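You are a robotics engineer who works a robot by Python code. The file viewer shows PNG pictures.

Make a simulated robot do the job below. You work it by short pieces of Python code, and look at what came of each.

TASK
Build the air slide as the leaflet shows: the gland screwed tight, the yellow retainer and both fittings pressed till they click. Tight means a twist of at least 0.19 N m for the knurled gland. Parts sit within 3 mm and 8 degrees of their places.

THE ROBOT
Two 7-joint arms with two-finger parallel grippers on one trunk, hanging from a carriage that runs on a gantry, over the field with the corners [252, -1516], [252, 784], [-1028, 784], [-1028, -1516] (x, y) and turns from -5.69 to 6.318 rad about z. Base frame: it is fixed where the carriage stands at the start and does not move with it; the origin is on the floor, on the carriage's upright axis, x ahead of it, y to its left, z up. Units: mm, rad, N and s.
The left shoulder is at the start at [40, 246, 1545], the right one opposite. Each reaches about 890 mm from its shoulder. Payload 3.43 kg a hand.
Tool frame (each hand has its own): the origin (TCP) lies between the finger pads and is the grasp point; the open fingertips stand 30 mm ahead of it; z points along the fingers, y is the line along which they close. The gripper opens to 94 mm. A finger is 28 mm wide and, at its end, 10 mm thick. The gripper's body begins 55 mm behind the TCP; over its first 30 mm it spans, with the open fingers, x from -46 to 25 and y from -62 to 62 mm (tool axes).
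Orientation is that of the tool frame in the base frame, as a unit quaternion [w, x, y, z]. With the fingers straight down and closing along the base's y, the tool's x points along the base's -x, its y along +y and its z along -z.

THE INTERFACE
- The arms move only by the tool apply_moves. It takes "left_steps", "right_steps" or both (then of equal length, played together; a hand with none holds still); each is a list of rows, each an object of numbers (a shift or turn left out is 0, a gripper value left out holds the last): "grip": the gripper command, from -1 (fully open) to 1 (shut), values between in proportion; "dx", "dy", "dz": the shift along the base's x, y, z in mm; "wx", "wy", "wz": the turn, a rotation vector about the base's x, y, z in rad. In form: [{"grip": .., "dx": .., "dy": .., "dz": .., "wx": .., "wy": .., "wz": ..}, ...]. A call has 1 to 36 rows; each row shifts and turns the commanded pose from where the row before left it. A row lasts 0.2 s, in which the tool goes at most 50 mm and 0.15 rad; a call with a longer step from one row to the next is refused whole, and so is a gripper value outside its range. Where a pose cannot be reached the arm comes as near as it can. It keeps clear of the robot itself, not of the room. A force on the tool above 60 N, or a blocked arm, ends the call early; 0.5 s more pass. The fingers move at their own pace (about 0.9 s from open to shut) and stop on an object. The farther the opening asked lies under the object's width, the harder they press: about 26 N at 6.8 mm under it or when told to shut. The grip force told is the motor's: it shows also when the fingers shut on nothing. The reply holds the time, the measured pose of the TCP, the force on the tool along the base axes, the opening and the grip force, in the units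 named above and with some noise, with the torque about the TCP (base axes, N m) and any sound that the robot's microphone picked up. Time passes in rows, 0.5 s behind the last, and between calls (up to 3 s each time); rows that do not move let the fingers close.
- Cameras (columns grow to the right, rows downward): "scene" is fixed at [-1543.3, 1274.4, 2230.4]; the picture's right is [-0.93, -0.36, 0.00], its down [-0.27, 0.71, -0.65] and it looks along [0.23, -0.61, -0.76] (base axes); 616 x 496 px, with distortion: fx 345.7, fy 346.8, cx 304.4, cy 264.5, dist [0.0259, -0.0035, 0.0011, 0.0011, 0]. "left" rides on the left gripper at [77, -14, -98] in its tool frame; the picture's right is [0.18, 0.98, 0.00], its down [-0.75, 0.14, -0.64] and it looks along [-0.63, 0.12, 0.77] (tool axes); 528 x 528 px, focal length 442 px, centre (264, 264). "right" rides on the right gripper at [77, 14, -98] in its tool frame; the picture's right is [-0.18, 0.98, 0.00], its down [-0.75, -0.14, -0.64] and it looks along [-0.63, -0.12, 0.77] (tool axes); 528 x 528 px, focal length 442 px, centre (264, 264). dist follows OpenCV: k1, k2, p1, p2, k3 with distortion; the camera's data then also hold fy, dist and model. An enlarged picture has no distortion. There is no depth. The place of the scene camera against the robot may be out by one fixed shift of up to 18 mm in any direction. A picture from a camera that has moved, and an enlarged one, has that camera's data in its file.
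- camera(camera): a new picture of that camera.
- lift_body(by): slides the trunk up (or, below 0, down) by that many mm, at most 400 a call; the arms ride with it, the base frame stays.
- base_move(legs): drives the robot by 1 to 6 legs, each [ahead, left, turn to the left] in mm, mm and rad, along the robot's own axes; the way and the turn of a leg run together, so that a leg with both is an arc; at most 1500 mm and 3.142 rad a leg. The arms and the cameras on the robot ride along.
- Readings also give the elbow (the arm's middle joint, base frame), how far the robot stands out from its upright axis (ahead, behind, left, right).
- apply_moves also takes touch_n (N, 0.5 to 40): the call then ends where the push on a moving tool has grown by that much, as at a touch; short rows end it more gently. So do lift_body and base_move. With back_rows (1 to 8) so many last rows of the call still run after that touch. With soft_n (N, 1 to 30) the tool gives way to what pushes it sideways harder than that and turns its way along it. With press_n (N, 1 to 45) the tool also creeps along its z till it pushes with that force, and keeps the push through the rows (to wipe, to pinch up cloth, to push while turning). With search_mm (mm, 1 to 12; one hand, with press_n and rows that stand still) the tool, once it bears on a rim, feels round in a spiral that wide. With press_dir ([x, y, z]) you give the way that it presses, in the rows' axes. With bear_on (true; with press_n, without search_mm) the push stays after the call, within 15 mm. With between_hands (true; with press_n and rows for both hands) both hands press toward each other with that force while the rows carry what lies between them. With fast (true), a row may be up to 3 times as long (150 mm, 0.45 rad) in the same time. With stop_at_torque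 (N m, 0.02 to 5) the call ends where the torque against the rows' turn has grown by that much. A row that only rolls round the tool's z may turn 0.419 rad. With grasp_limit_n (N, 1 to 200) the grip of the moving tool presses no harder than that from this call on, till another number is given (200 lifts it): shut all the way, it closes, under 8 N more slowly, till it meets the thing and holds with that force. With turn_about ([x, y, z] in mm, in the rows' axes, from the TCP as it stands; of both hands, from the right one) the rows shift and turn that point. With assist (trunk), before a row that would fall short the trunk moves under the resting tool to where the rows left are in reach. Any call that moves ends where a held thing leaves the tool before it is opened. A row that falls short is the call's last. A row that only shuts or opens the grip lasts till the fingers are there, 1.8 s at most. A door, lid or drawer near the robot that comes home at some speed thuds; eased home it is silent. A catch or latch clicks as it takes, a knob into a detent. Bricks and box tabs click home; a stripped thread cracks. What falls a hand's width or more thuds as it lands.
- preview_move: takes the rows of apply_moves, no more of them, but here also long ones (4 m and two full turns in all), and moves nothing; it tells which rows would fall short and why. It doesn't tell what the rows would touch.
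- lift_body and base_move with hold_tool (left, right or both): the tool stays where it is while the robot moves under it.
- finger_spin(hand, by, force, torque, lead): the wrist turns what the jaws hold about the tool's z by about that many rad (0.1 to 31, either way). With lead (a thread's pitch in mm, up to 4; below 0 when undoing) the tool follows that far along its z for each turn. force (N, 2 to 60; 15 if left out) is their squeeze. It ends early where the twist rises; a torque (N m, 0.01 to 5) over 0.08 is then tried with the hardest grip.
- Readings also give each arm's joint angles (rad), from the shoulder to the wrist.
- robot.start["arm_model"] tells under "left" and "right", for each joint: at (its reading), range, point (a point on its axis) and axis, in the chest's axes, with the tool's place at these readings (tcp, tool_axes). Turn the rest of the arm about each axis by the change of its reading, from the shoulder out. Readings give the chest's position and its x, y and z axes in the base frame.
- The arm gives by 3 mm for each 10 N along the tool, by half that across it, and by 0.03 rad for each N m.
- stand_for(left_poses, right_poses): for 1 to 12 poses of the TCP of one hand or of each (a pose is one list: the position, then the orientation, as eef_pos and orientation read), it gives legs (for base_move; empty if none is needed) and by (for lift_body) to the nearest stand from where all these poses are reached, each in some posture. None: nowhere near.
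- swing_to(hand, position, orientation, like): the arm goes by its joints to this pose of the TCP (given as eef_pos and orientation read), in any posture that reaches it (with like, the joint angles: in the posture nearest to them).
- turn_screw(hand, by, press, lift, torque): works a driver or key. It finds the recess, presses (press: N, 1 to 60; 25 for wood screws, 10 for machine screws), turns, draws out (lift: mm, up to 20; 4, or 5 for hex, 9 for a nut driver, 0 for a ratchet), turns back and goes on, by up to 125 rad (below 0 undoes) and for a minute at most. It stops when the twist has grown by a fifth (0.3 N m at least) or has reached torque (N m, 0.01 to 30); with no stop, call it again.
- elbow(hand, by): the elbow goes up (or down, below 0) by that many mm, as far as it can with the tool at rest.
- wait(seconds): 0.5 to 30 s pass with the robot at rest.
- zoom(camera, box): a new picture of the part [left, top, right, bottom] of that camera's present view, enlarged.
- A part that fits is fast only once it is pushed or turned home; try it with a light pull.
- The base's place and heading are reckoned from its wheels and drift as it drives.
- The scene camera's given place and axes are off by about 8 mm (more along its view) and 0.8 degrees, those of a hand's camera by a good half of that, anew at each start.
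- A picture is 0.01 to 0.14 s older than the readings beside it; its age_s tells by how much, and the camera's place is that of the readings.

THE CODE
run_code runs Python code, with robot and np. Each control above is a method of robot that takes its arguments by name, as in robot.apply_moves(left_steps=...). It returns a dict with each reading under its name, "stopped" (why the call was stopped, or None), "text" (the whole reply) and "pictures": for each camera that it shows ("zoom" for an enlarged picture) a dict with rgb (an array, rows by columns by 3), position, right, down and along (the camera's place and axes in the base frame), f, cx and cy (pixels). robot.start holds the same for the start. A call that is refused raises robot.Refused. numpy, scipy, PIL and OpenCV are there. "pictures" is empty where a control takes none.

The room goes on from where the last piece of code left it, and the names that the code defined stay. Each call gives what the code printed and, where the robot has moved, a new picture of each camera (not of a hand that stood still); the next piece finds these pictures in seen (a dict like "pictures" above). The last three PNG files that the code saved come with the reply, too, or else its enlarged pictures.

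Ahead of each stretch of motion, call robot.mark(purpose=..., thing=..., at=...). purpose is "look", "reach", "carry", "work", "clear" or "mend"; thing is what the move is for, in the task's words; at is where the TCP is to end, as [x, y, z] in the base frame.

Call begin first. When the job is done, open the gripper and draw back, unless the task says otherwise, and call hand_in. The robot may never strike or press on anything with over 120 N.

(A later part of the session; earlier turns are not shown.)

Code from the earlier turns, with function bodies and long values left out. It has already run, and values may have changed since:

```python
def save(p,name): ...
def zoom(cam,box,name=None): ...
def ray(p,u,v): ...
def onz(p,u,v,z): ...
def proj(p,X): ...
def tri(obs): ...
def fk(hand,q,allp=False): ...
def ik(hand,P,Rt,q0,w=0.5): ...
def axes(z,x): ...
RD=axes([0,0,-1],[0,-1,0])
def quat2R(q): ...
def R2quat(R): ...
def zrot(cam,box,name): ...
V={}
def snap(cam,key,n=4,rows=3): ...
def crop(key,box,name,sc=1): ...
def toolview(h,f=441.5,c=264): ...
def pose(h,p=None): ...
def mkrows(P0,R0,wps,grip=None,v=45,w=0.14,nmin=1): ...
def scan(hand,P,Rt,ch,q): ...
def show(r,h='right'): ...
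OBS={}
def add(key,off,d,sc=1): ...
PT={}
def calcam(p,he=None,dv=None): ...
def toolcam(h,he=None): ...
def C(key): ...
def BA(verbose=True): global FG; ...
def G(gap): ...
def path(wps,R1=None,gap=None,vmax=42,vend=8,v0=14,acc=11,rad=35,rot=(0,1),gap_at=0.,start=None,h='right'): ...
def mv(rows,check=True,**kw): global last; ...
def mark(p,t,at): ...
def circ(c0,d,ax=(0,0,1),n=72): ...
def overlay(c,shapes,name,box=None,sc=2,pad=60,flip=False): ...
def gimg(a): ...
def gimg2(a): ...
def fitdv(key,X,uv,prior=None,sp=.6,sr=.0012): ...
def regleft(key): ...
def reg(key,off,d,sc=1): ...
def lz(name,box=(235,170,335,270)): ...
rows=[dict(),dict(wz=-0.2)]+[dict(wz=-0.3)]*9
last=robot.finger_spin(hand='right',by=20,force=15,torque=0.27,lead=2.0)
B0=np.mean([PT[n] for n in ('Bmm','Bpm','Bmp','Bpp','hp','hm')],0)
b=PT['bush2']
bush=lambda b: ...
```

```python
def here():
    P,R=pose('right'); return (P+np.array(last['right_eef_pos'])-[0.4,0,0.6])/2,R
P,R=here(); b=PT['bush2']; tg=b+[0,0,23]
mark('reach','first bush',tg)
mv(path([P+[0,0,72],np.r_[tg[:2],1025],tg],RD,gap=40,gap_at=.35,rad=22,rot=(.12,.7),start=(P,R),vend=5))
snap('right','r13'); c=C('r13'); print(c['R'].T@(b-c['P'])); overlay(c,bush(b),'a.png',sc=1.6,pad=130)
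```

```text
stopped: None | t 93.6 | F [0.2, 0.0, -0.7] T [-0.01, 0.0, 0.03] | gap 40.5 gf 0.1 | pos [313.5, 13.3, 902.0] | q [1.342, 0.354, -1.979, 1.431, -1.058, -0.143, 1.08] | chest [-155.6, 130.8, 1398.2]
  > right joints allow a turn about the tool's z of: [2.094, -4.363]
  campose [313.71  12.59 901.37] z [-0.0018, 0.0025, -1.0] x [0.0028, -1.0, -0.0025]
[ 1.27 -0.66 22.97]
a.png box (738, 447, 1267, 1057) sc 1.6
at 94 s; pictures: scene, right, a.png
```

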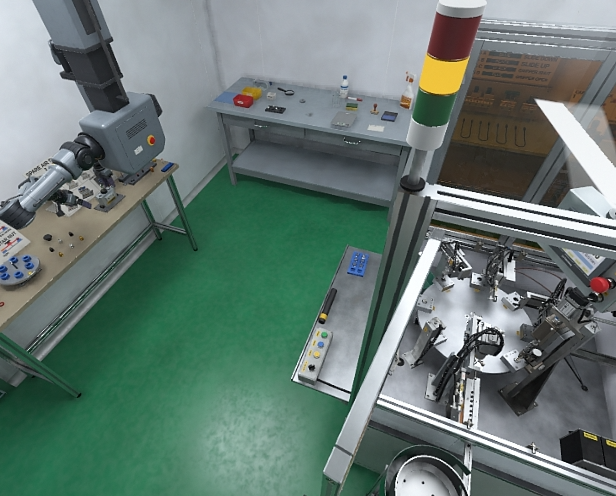

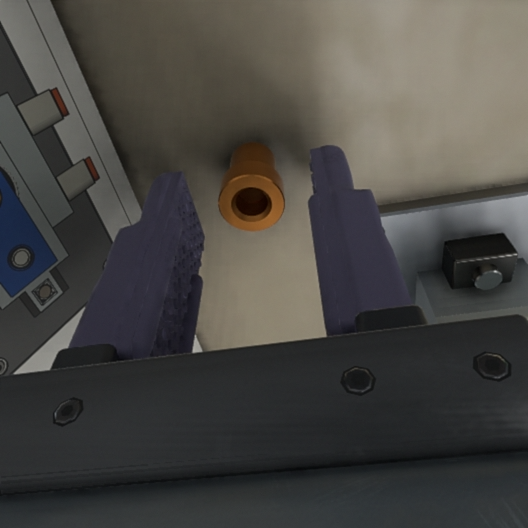

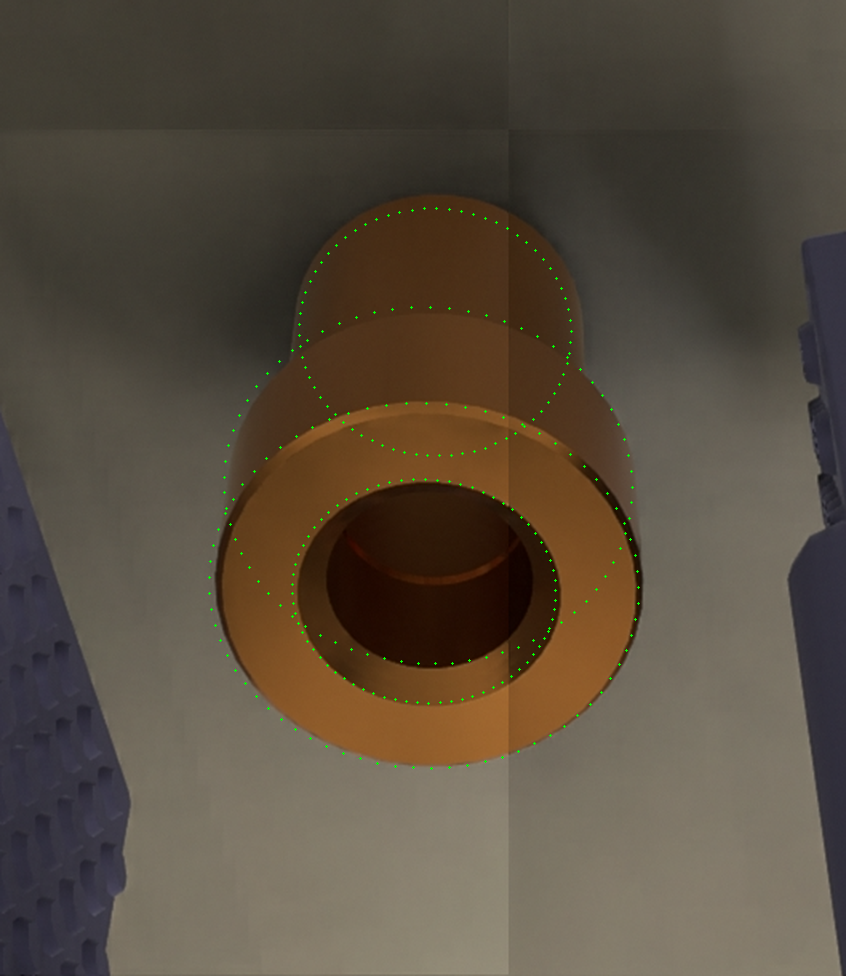

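```python
P0=c['P']+[0.2,0,0]
mv([{'grip':1.0}],check=False); assert 19<last['right_finger_gap']<23
hold=np.array([1.2,0,51.]); tg=PT['hm']+[0,0,5]-RD@hold
mark('carry','first bush into its bore',tg-[0,0,23])
mv(path([np.r_[P0[:2],1008],np.r_[tg[:2],1008],tg],RD,start=(P0,pose('right')[1]),rad=30,vend=5))
snap('right','r14'); snap('left','l14'); regleft('l14'); c=C('r14')
bush=lambda b:[circ(b,21.4),circ(b,13.5),circ(b-[0,0,10],22),circ(b-[0,0,28],17)]
b=c['P']+c['R']@[1.2,0,23]; sh=bush(b)+[circ(PT['hm'],19.8),np.array([PT[n] for n in ('Bmm','Bmp','Pmm','Pmp')])]
overlay(c,sh,'a.png',sc=1.4,pad=80); overlay(C('l14'),sh,'b.png',sc=3)
```

```text
stopped: None | t 94.6 | F [0.4, 0.6, -0.6] T [-0.01, 0.0, 0.01] | gap 21.0 gf 25.6 | pos [313.5, 13.4, 902.0] | q [1.342, 0.356, -1.979, 1.433, -1.058, -0.145, 1.08] | chest [-155.5, 130.8, 1398.2]
  > left_mean force: [0.15, -0.18, -0.33]
  > right_mean force: [-0.12, -0.12, 0.07]
  > right joints allow a turn about the tool's z of: [2.094, -4.363]
  campose [313.72  12.71 901.39] z [-0.0014, 0.0027, -1.0] x [0.0031, -1.0, -0.0027]
stopped: None | t 96.6 | F [-0.4, -0.1, -0.2] T [0.04, -0.01, 0.0] | gap 21.0 gf 26.1 | pos [230.8, 89.8, 986.1] | q [1.487, 0.257, -1.946, 1.794, -1.204, -0.169, 1.522] | chest [-155.5, 130.8, 1398.6]
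  > right joints allow a turn about the tool's z of: [1.571, -4.712]
  campose [228.87  88.79 984.95] z [0.0051, -0.0043, -1.0] x [0.0005, -1.0, 0.0043]
l14 dv [-0.58 -1.2   0.71] [-0.33  0.82 -0.29] res [0.1 0.2 0.4 0.5 0.1 0.7 0.1 0.  0.1 0.2 0.3]
a.png box (653, 211, 1283, 1004) sc 1.4
b.png box (899, 848, 1184, 1127) sc 3
at 97 s; pictures: scene, right, a.png, b.png
```

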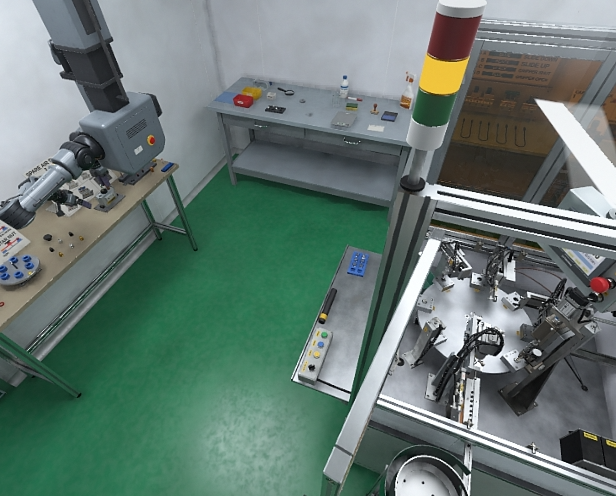

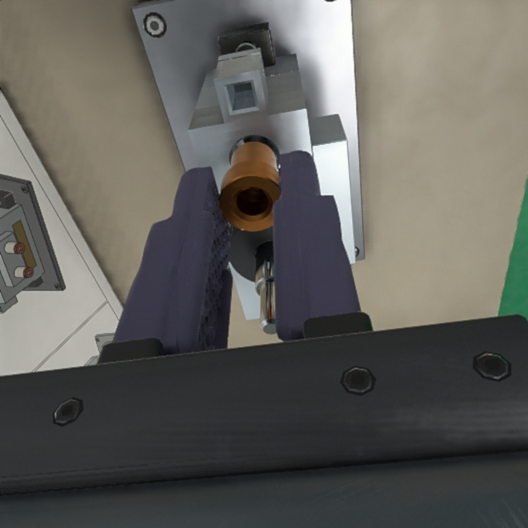

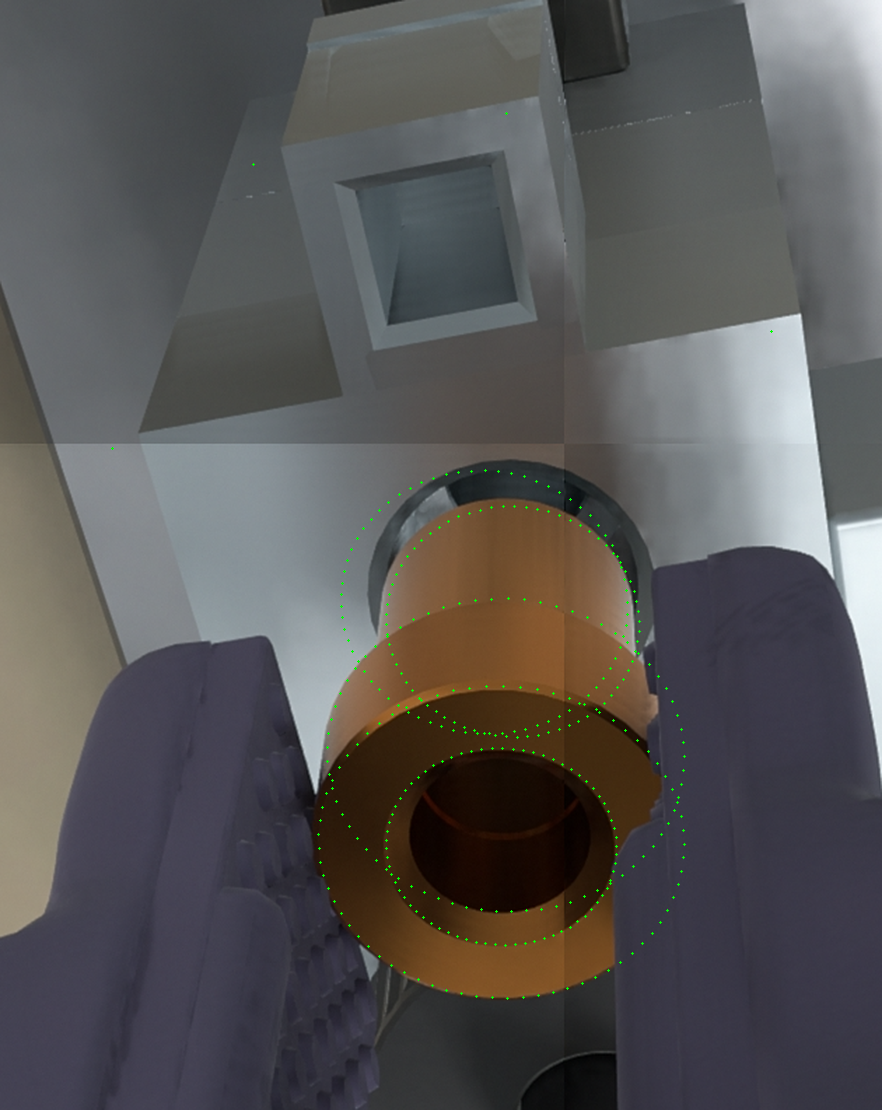

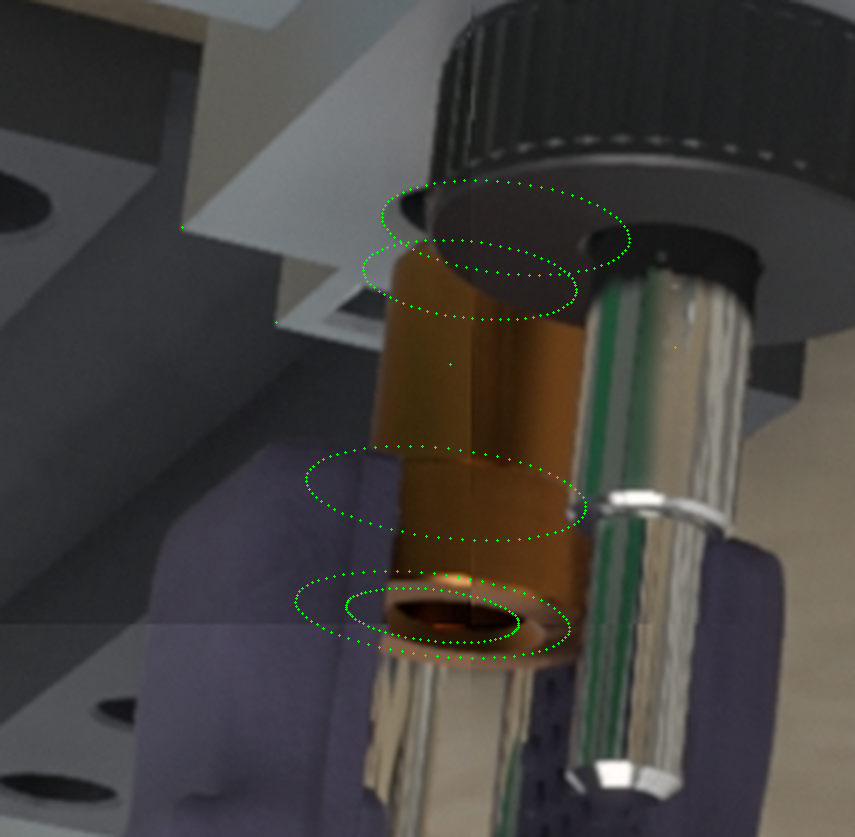

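```python
def reg(key,off,d,sc=1):
    add(key,off,d,sc); ns=[n for n in d if n in PT]; fitdv(key,np.array([PT[n] for n in ns]),np.array([OBS[(key,n)] for n in ns]),sp=.9,sr=.001); return C(key)
c=reg('r14',(653,211),dict(Bmp=(137,433),Bmm=(801,314),Pmp=(281,147),Pmm=(539,95)),1.4)
print([onz(c,653+u/1.4,211+v/1.4,929.3) for u,v in ((333,183),(504,150),(538,320),(372,351))]); print([onz(c,653+u/1.4,211+v/1.4,928.1) for u,v in ((357,191),(493,165),(518,302),(386,326))])
b=c['P']+c['R']@[1.2,-0.15,51]; d=PT['hm']-b; print(b,d); assert np.abs(d[:2]).max()<1.5
def down(d,seq,**kw):
    rows=[dict(dz=-float(s)) for s in seq]; rows[0].update(dx=float(d[0]),dy=float(d[1])); rows[0].update(kw); return rows
mv(down(d,[3,2,2,3,4,4,3,2,2,1.5]),touch_n=7); lz('a.png',(235,180,335,280))
```

```text
r14 dv [ 2.01  0.77 -0.15] [ 0.09 -0.03  0.14] res [0.6 0.6 0.5 1.8]
[array([236.56,  59.19, 929.3 ]), array([225.81,  59.18, 929.3 ]), array([225.77,  69.84, 929.3 ]), array([236.66,  69.88, 929.3 ])]
[array([235.4 ,  60.29, 928.1 ]), array([226.76,  60.3 , 928.1 ]), array([226.91,  68.91, 928.1 ]), array([235.58,  68.89, 928.1 ])]
[231.29  88.14 933.8 ] [-0.03  0.01 -4.62]
stopped: stopped in row 10 (right hand): the force on the tool changed by as much as was asked; the commanded pose now lies on the row's line, as far along as the tool got | t 99.3 | F [0.0, 0.4, 0.3] T [-0.01, 0.01, 0.01] | gap 21.0 gf 25.6 | pos [230.0, 89.4, 963.4] | q [1.443, 0.246, -1.967, 1.749, -1.173, -0.199, 1.487] | chest [-155.5, 130.8, 1398.5]
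  > right joints allow a turn about the tool's z of: [1.571, -4.712]
  > stopped in row 10 (right hand): the force on the tool changed by as much as was asked; the commanded pose now lies on the row's line, as far along as the tool got
  campose [230.37  89.35 961.76] z [0.0043, -0.0039, -1.0] x [0.0019, -1.0, 0.0039]
at 99 s; pictures: scene, right, a.png
```

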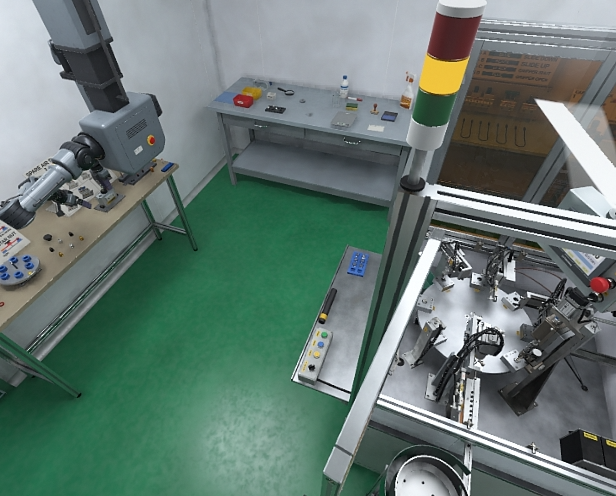

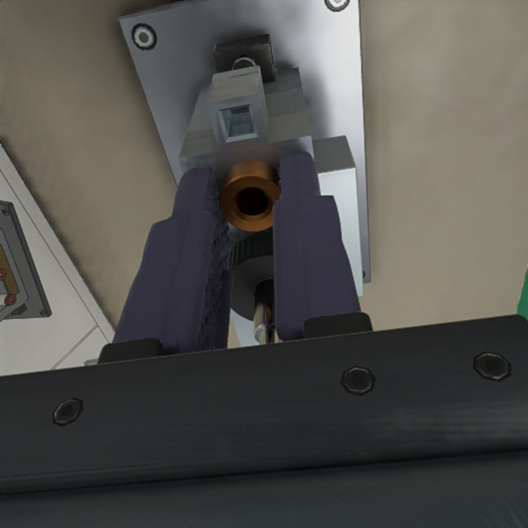

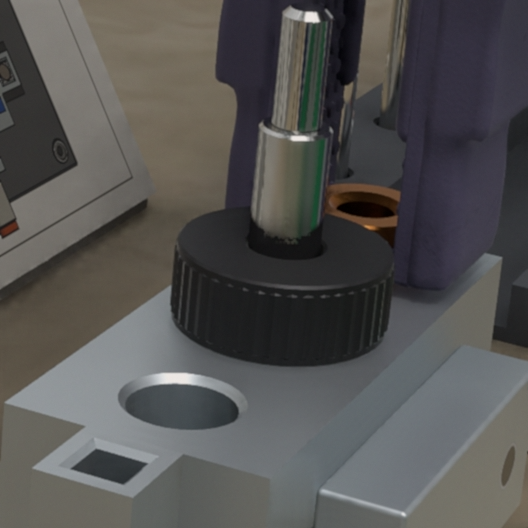

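```python
P,R=here()
mark('clear','first bush',P+[0,0,35]); mv([{'grip':G(36)}],check=False)
b=PT['bush1']; tg=b+[0,0,23]
mark('reach','second bush',tg)
mv(path([P+[0,0,40],np.r_[tg[:2],965],tg],RD,rad=25,start=(P,R),vend=5))
snap('right','r15'); c=C('r15'); print(b,c['R'].T@(b-c['P'])); 
overlay(c,bush(b)+[circ(PT['d1'],8),circ(PT['d2'],8)],'a.png',sc=1.3,pad=130); lz('b.png',(235,180,335,280))
```

```text
stopped: None | t 100.0 | F [0.6, 1.2, 0.4] T [-0.01, 0.01, 0.0] | gap 36.0 gf 0.1 | pos [231.2, 87.4, 962.5] | q [1.443, 0.25, -1.967, 1.749, -1.171, -0.199, 1.485] | chest [-155.5, 130.8, 1398.6]
  > left_mean force: [0.36, 0.34, 0.07]
  > right_mean force: [-0.18, 0.51, 0.1]
  > right joints allow a turn about the tool's z of: [1.571, -4.712]
  campose [231.69  87.9  961.7 ] z [0.0052, -0.0023, -1.0] x [0.0016, -1.0, 0.0023]
stopped: None | t 103.0 | F [0.6, 0.0, 0.0] T [0.01, 0.01, -0.02] | gap 36.0 gf 0.0 | pos [188.5, -246.7, 900.5] | q [1.37, 1.136, -2.129, 1.869, -0.874, -0.279, 0.66] | chest [-156.4, 130.9, 1399.1]
  > right joints allow a turn about the tool's z of: [2.443, -3.665]
  campose [ 188.71 -246.4   901.52] z [-0.0024, 0.0007, -1.0] x [-0.0045, -1.0, -0.0007]
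[ 189.17 -243.83  878.44] [-2.55 -0.5  23.08]
a.png box (525, 480, 1272, 1783) sc 1.3
at 103 s; pictures: scene, right, a.png, b.png
```

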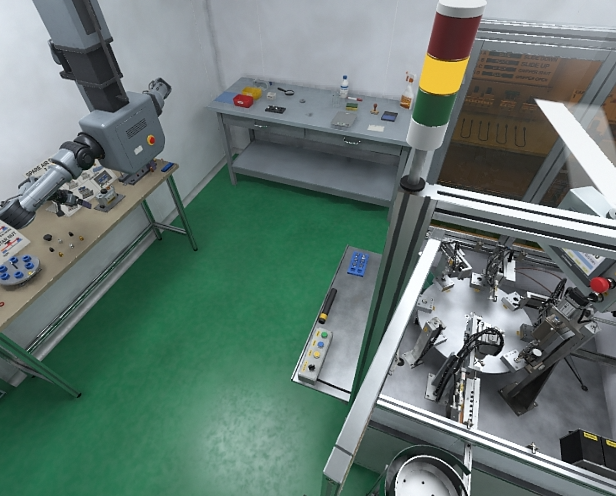

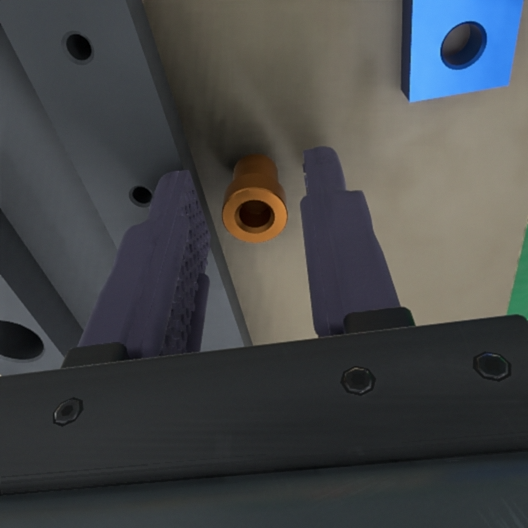

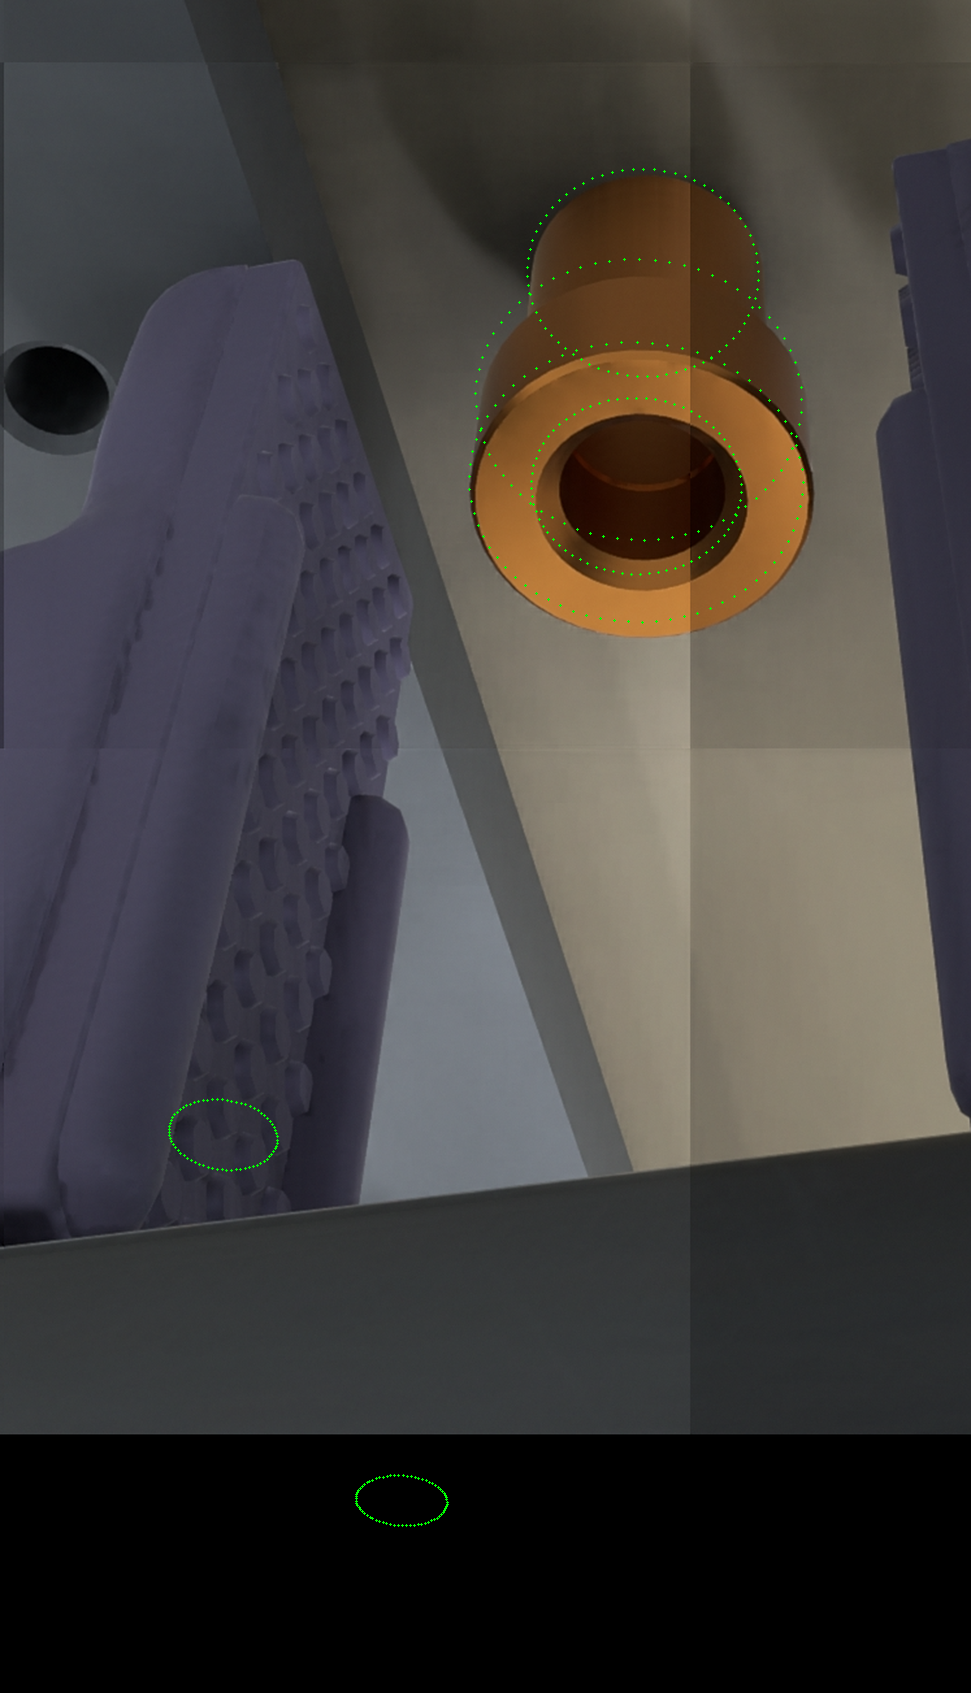

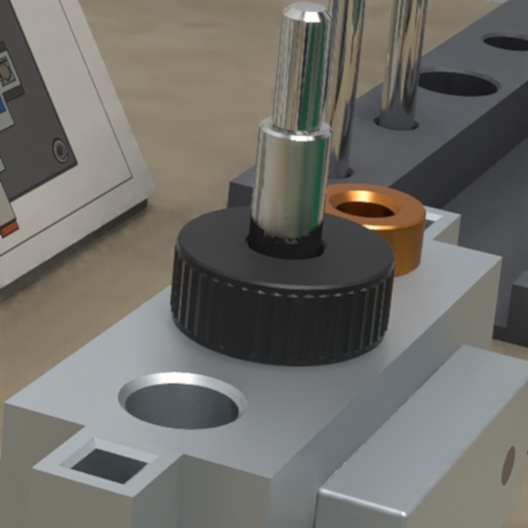

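```python
c=reg('r15',(525,480),dict(bush1=(642,502)),1.3); print(c['R'].T@(b-c['P']))
mv([{'dy':3.5},{'grip':1.0}],check=False); assert 19<last['right_finger_gap']<23
P,R=here(); hold=np.array([0.3,0,50.6]); tg=PT['hp']+[0,0,6]-RD@hold
mark('carry','second bush into its bore',tg-[0,0,24])
mv(path([P+[0,0,70],[226,70,1056],np.r_[tg[:2],1056],tg],RD,start=(P,R),rad=22,vend=5))
snap('right','r16'); snap('left','l16'); regleft('l16'); c=C('r16')
b=c['P']+c['R']@[0.3,0,22.6]; sh=bush(b)+[circ(PT['hp'],19.8),np.array([PT[n] for n in ('Bpm','Bpp')])]
overlay(c,sh+[circ(PT['hm']+[0,0,10],13.5)],'a.png',sc=1.2,pad=120); overlay(C('l16'),sh,'b.png',sc=3)
```

```text
r15 dv [ 0.21 -0.78 -0.43] [-0.02 -0.01 -0.  ] res [0.1]
[-3.33 -0.28 22.65]
stopped: None | t 103.9 | F [-0.5, -0.6, 0.3] T [-0.02, 0.0, 0.0] | gap 21.0 gf 25.9 | pos [189.1, -242.8, 901.6] | q [1.37, 1.127, -2.126, 1.873, -0.88, -0.284, 0.674] | chest [-156.3, 130.9, 1399.1]
  > right joints allow a turn about the tool's z of: [2.443, -3.665]
  campose [ 189.82 -242.87  901.93] z [-0.0006, -0.0009, -1.0] x [-0.0062, -1.0, 0.0009]
stopped: None | t 107.6 | F [0.0, 0.1, -1.2] T [-0.04, -0.01, 0.0] | gap 21.0 gf 26.2 | pos [232.5, 162.2, 986.1] | q [1.517, 0.038, -1.979, 1.635, -1.157, -0.077, 1.588] | chest [-156.3, 130.9, 1398.9]
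  > right joints allow a turn about the tool's z of: [1.396, -4.887]
  campose [232.25 162.54 985.04] z [-0.0011, 0.0072, -1.0] x [0.0031, -1.0, -0.0072]
l16 dv [-0.55 -1.11  0.76] [-0.27  0.98 -0.41] res [0.2 0.2 0.2 0.2 0.6 0.1 0.1 0.4 0.2]
a.png box (585, -567, 1391, 1054) sc 1.2
b.png box (1075, 697, 1396, 1046) sc 3
at 108 s; pictures: scene, right, a.png, b.png
```

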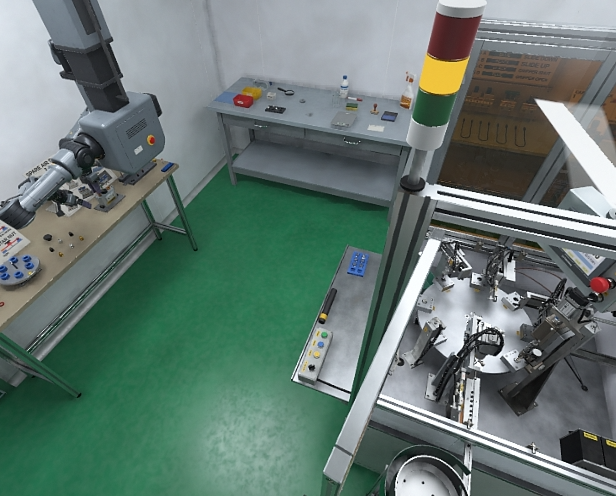

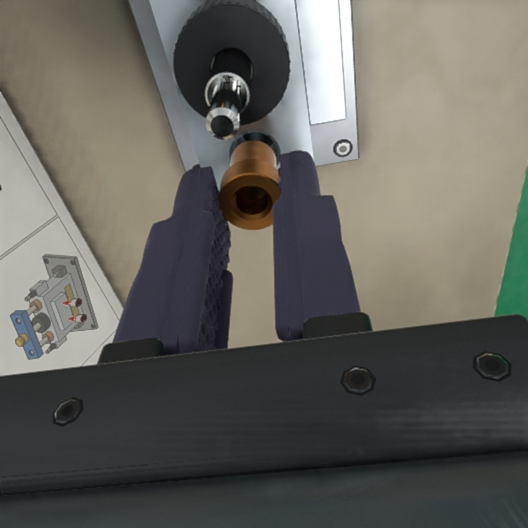

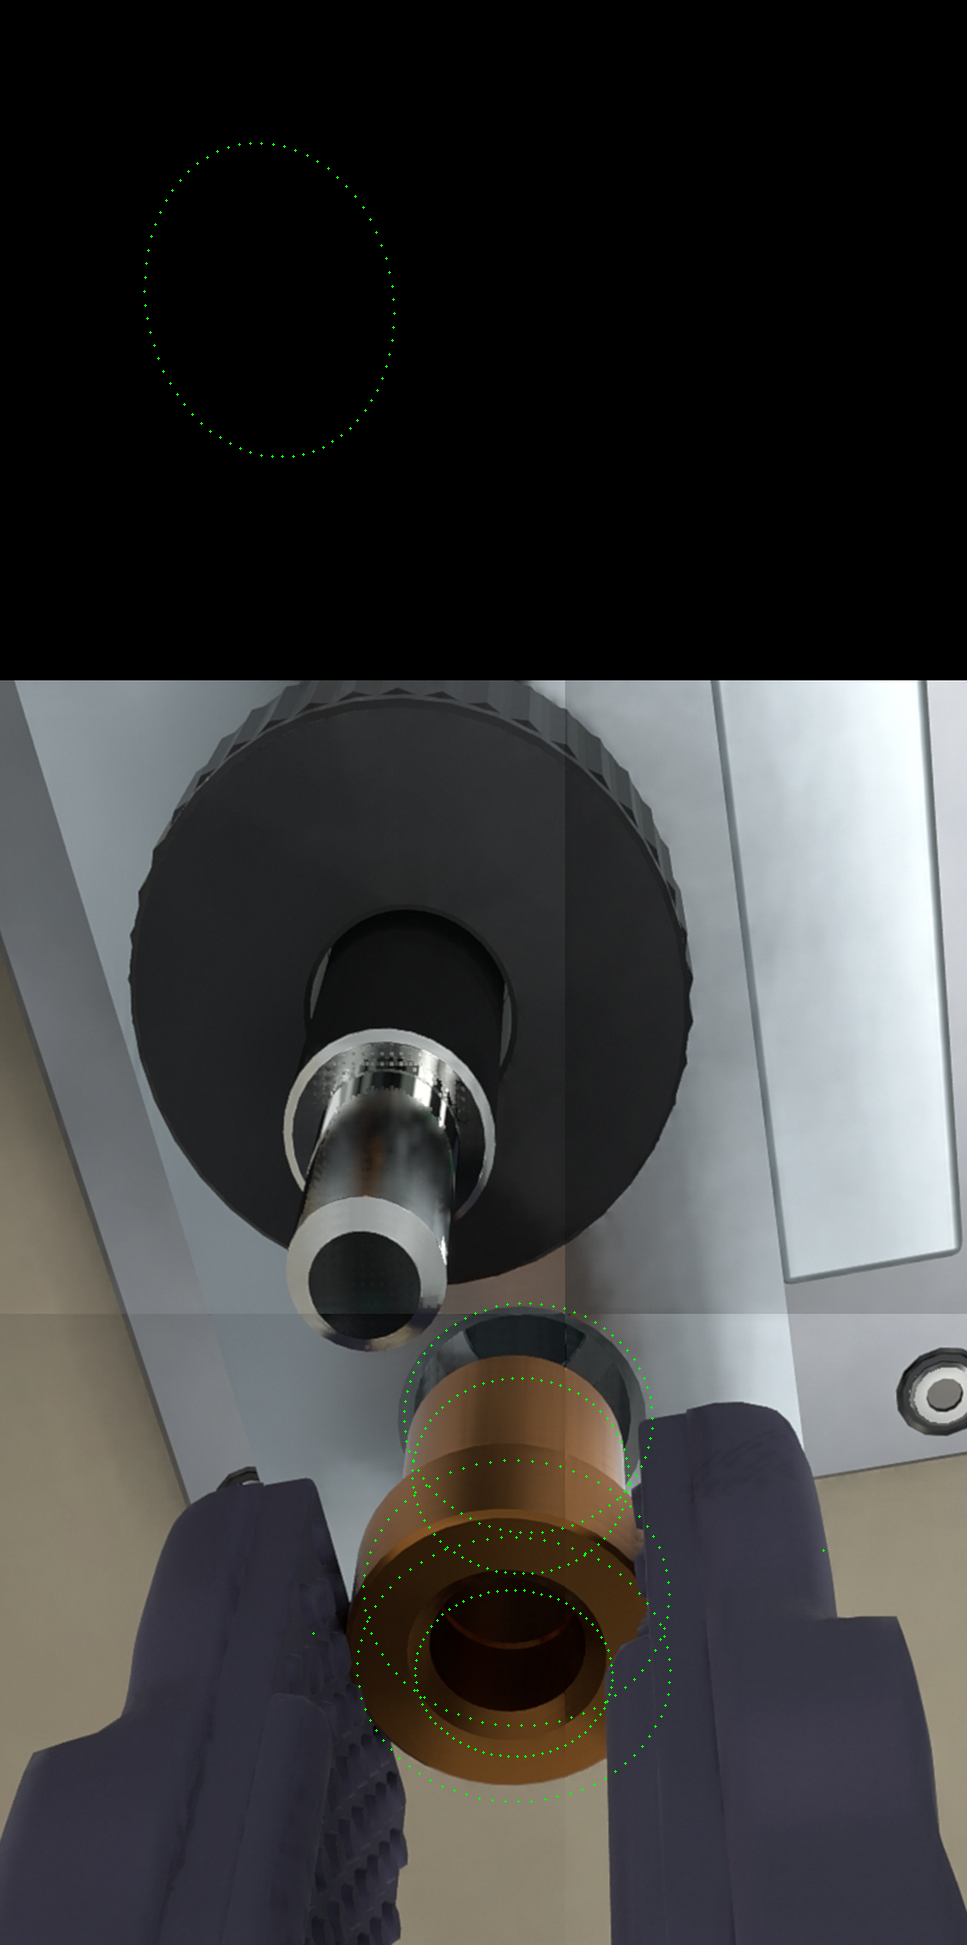

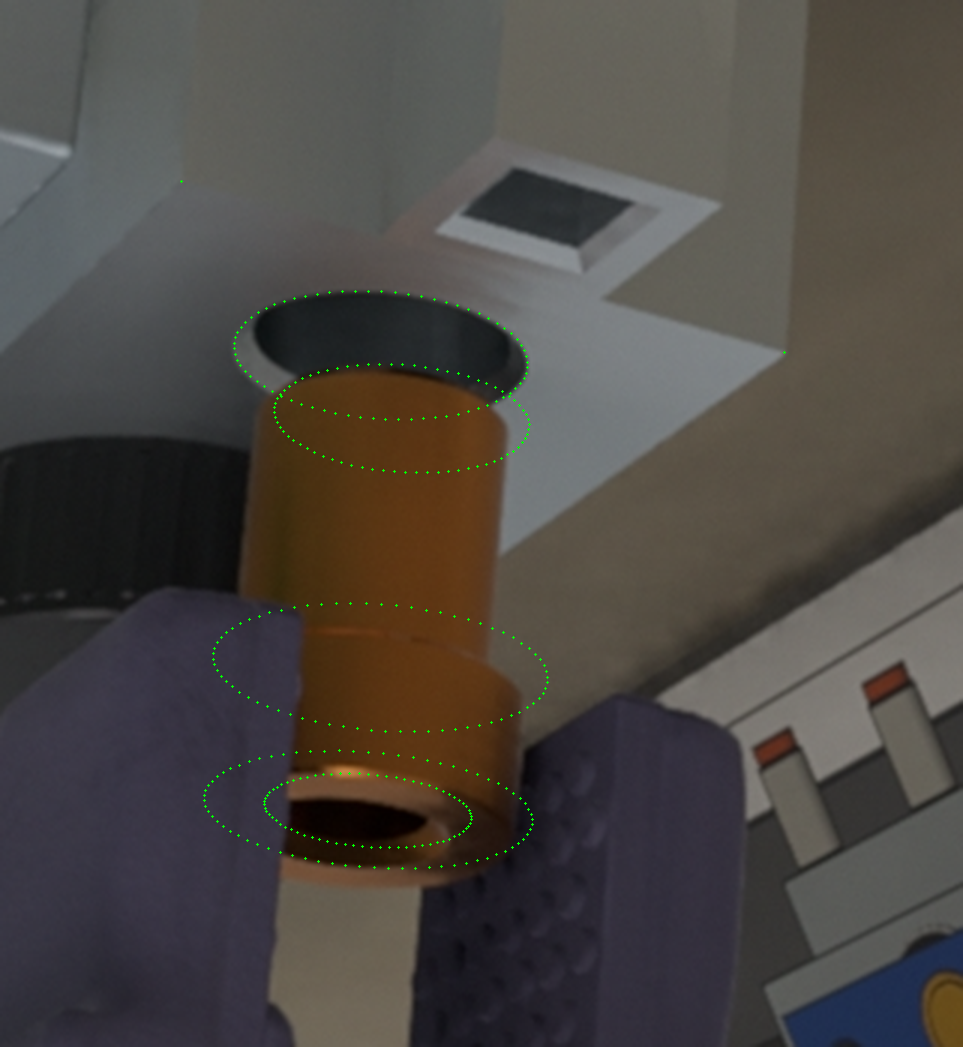

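```python
PT['gtop']=B0+[0,0,13.3]
hpp=(proj(calcam(V['r16']),PT['hp'])-[585,-567])*1.2+[-3,3]
c=reg('r16',(585,-567),dict(bs2=(944,1393),gtop=(411,1018),hp=tuple(hpp),ptop=(364,1286)),1.2)
t,e=tri([(c,585+508/1.2,-567+1659/1.2),(C('l16'),1075+352/3,697+827/3)]); print(t,e,c['R'].T@(t-c['P']))
b=t+28*c['R'][:,2]; d=PT['hp']-b; print(b,d); assert np.abs(d[:2]).max()<1.8
mv(down(d,[3.5,2.5,2,3,4,4,3,2,2,1.5,1],wx=-0.005),touch_n=7,turn_about=(b-c['P']).tolist()); lz('a.png',(245,170,345,270))
```

```text
r16 dv [-0.6  -0.7   0.97] [-0.16  0.36  0.04] res [1.  0.7 2.3]
[231.91 160.59 963.  ] [0.1, 0.1] [ 1.43 -0.29 23.  ]
[231.87 160.78 935.  ] [-0.61 -0.48 -5.76]
stopped: stopped in row 11 (right hand): the force on the tool changed by as much as was asked; the commanded pose now lies on the row's line, as far along as the tool got | t 110.3 | F [0.0, -0.4, 0.6] T [0.04, 0.01, 0.02] | gap 21.0 gf 25.8 | pos [231.0, 162.9, 962.5] | q [1.473, 0.019, -2.009, 1.587, -1.134, -0.105, 1.564] | chest [-156.3, 130.9, 1398.8]
  > right joints allow a turn about the tool's z of: [1.571, -4.887]
  > stopped in row 11 (right hand): the force on the tool changed by as much as was asked; the commanded pose now lies on the row's line, as far along as the tool got
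  campose [230.52 161.37 961.71] z [-0.0006, -0.0011, -1.0] x [0.0055, -1.0, 0.0011]
at 110 s; pictures: scene, right, a.png
```

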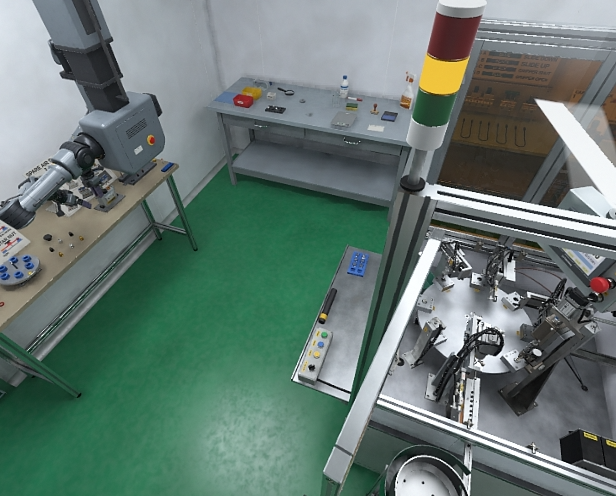

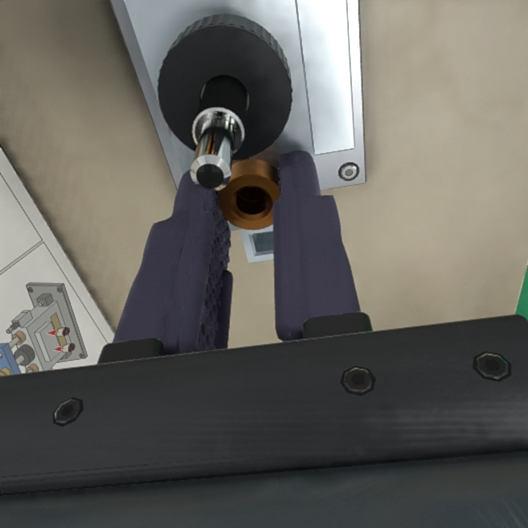

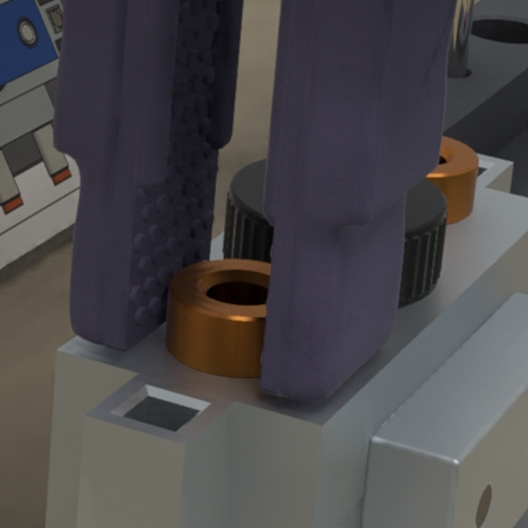

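```python
P,R=here()
mark('clear','second bush',P+[0,0,65]); mv([{'grip':G(32)}],check=False)
b=PT['rod1']; tg=b+[0,0,8]
mark('reach','first guide rod',tg)
mv(path([P+[0,0,72],np.r_[tg[:2],1015],tg+[0,1,0]],RD,rad=22,start=(P,R),vend=5))
snap('right','r17'); c=C('r17'); print(b,c['R'].T@(b-c['P'])); 
rod=lambda b,a=np.array([0,0,-1.]),L=68.5:[circ(b,7.6),circ(b+1.2*a,10),circ(b+L*a,10)]
overlay(c,rod(b)+rod(PT['rod2'])[:2]+[np.array([PT['Hpp'],PT['Hpm']])],'a.png',box=(600,0,1500,1300),sc=0.9); lz('b.png',(245,170,345,270))
```

```text
stopped: None | t 111.1 | F [0.7, -0.4, 0.5] T [-0.03, -0.01, -0.02] | gap 31.9 gf 0.0 | pos [230.9, 162.9, 962.4] | q [1.473, 0.019, -2.009, 1.587, -1.134, -0.105, 1.564] | chest [-156.3, 130.9, 1398.9]
  > left_mean force: [-0.25, 0.17, 0.18]
  > right_mean force: [-0.02, 0.05, 0.27]
  > right joints allow a turn about the tool's z of: [1.571, -4.887]
  campose [230.42 161.26 961.7 ] z [-0.0006, -0.0012, -1.0] x [0.0054, -1.0, 0.0012]
stopped: None | t 114.1 | F [0.7, 0.1, 0.1] T [-0.03, -0.02, -0.02] | gap 31.9 gf 0.1 | pos [310.2, -95.4, 950.8] | q [1.531, 0.623, -2.122, 1.656, -1.002, -0.079, 1.016] | chest [-155.9, 130.2, 1402.1]
  > right joints allow a turn about the tool's z of: [2.094, -4.189]
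  campose [309.37 -96.64 950.22] z [-0.0001, -0.001, -1.0] x [0.0041, -1.0, 0.001]
[309.04 -95.99 942.33] [-0.66  0.33  7.89]
a.png box (600, 0, 1500, 1300) sc 0.9
at 114 s; pictures: scene, right, a.png, b.png
```

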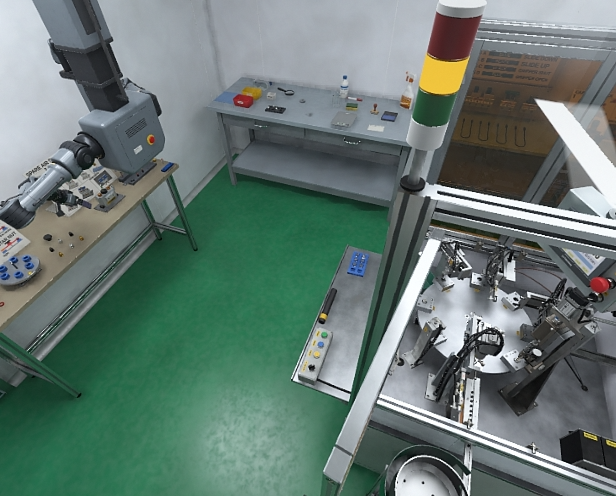

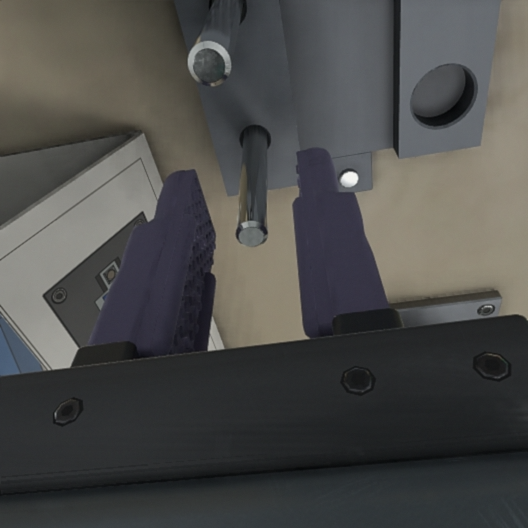

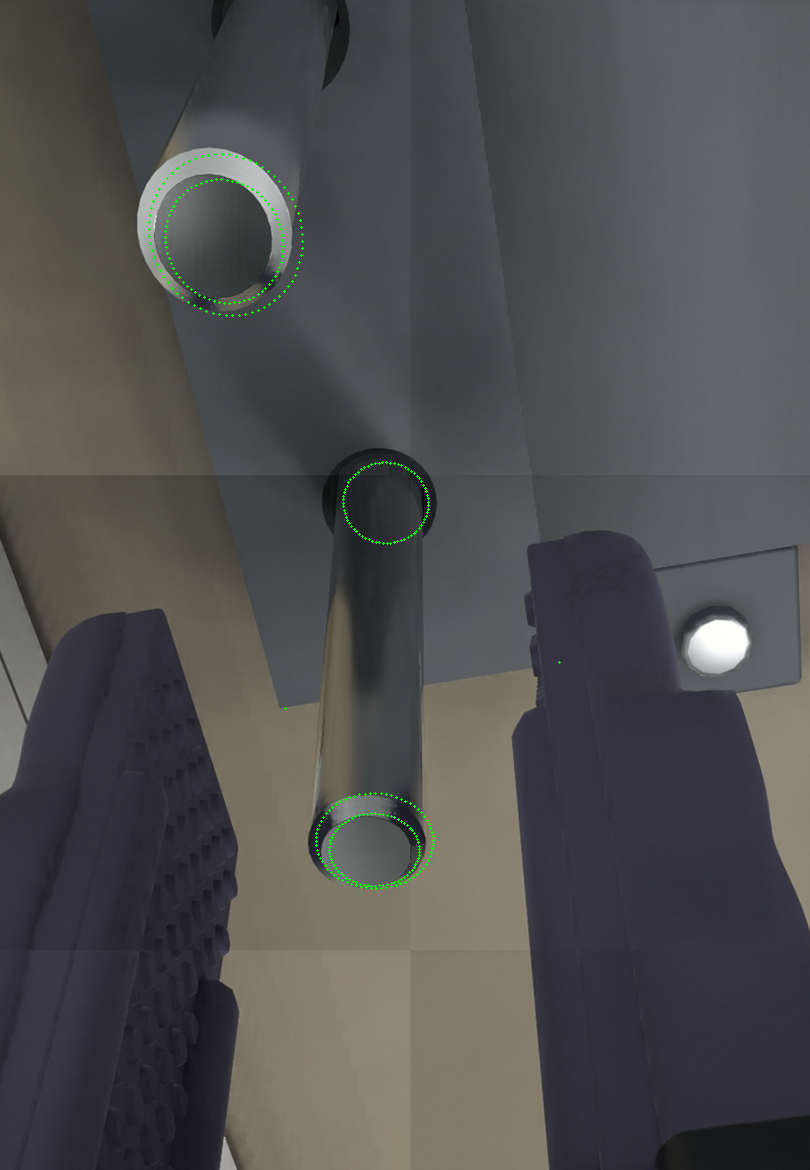

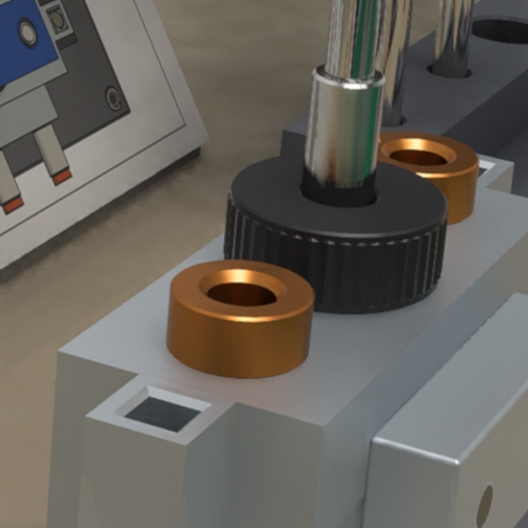

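```python
c=reg('r17',(600,0),dict(rod1=(368,850),rod2=(213,236),Hpp=(280,707),sA=(718,646)),0.9); t0=c['R'].T@(PT['rod1']-c['P']); print(t0)
mv([{'grip':1.0}],check=False); assert 7<last['right_finger_gap']<11
P,R=c['P'],pose('right')[1]; tg=PT['hm']+[0,-0.6,9+5+99]
mark('carry','first guide rod into its bush',tg-[0,0,60])
rows=[dict(dz=5),dict(dz=9),dict(dz=13)]+path([P+[0,0,95],np.r_[tg[:2],1068],tg],RD,start=(P+[0,0,27],R),rad=30,v0=18,vend=5)
mv(rows)
snap('right','r18'); snap('left','l18'); regleft('l18'); c=C('r18')
t=c['P']+c['R']@[t0[0],-0.2,t0[2]]; sh=rod(t,c['R'][:,2],87)[2:]+[circ(PT['hm']+[0,0,9],13.5),circ(PT['hm']+[0,0,9],21.4)]
overlay(c,sh+[np.array([PT[n] for n in ('Bmm','Bmp','Pmm','Pmp')])],'a.png',sc=1.6,pad=80); overlay(C('l18'),sh,'b.png',sc=4)
```

```text
r17 dv [-0.46  0.73 -0.7 ] [ 0.67  0.38 -0.27] res [1.  0.4 0.3 0.7]
[ 0.07 -0.13  7.19]
stopped: None | t 115.0 | F [-0.4, -0.8, 0.1] T [0.0, 0.02, -0.01] | gap 8.7 gf 26.2 | pos [309.9, -96.3, 951.8] | q [1.532, 0.623, -2.121, 1.656, -1.005, -0.079, 1.023] | chest [-155.9, 130.2, 1402.1]
  > left_mean force: [-0.06, 0.09, 0.29]
  > right_mean force: [-0.1, 0.27, 0.3]
  > right joints allow a turn about the tool's z of: [2.094, -4.189]
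  campose [307.3  -96.33 951.85] z [-0.0006, -0.0019, -1.0] x [-0.0035, -1.0, 0.0019]
stopped: None | t 117.8 | F [0.9, 0.8, -1.1] T [0.0, 0.01, 0.02] | gap 8.7 gf 26.0 | pos [233.1, 89.3, 1043.6] | q [1.635, 0.265, -1.941, 1.887, -1.216, -0.047, 1.604] | chest [-156.1, 131.0, 1400.2]
  > right joints allow a turn about the tool's z of: [1.396, -4.887]
  campose [ 231.1    89.74 1041.86] z [-0.0025, -0.0013, -1.0] x [-0.0019, -1.0, 0.0013]
l18 dv [-0.57 -1.2   0.76] [-0.26  0.83 -0.51] res [0.2 0.3 0.1 0.3 0.3 0.8 0.1 0.2 0.3 0.5 0.2]
a.png box (733, 35, 1265, 610) sc 1.6
b.png box (959, 883, 1169, 1062) sc 4
at 118 s; pictures: scene, right, a.png, b.png
```

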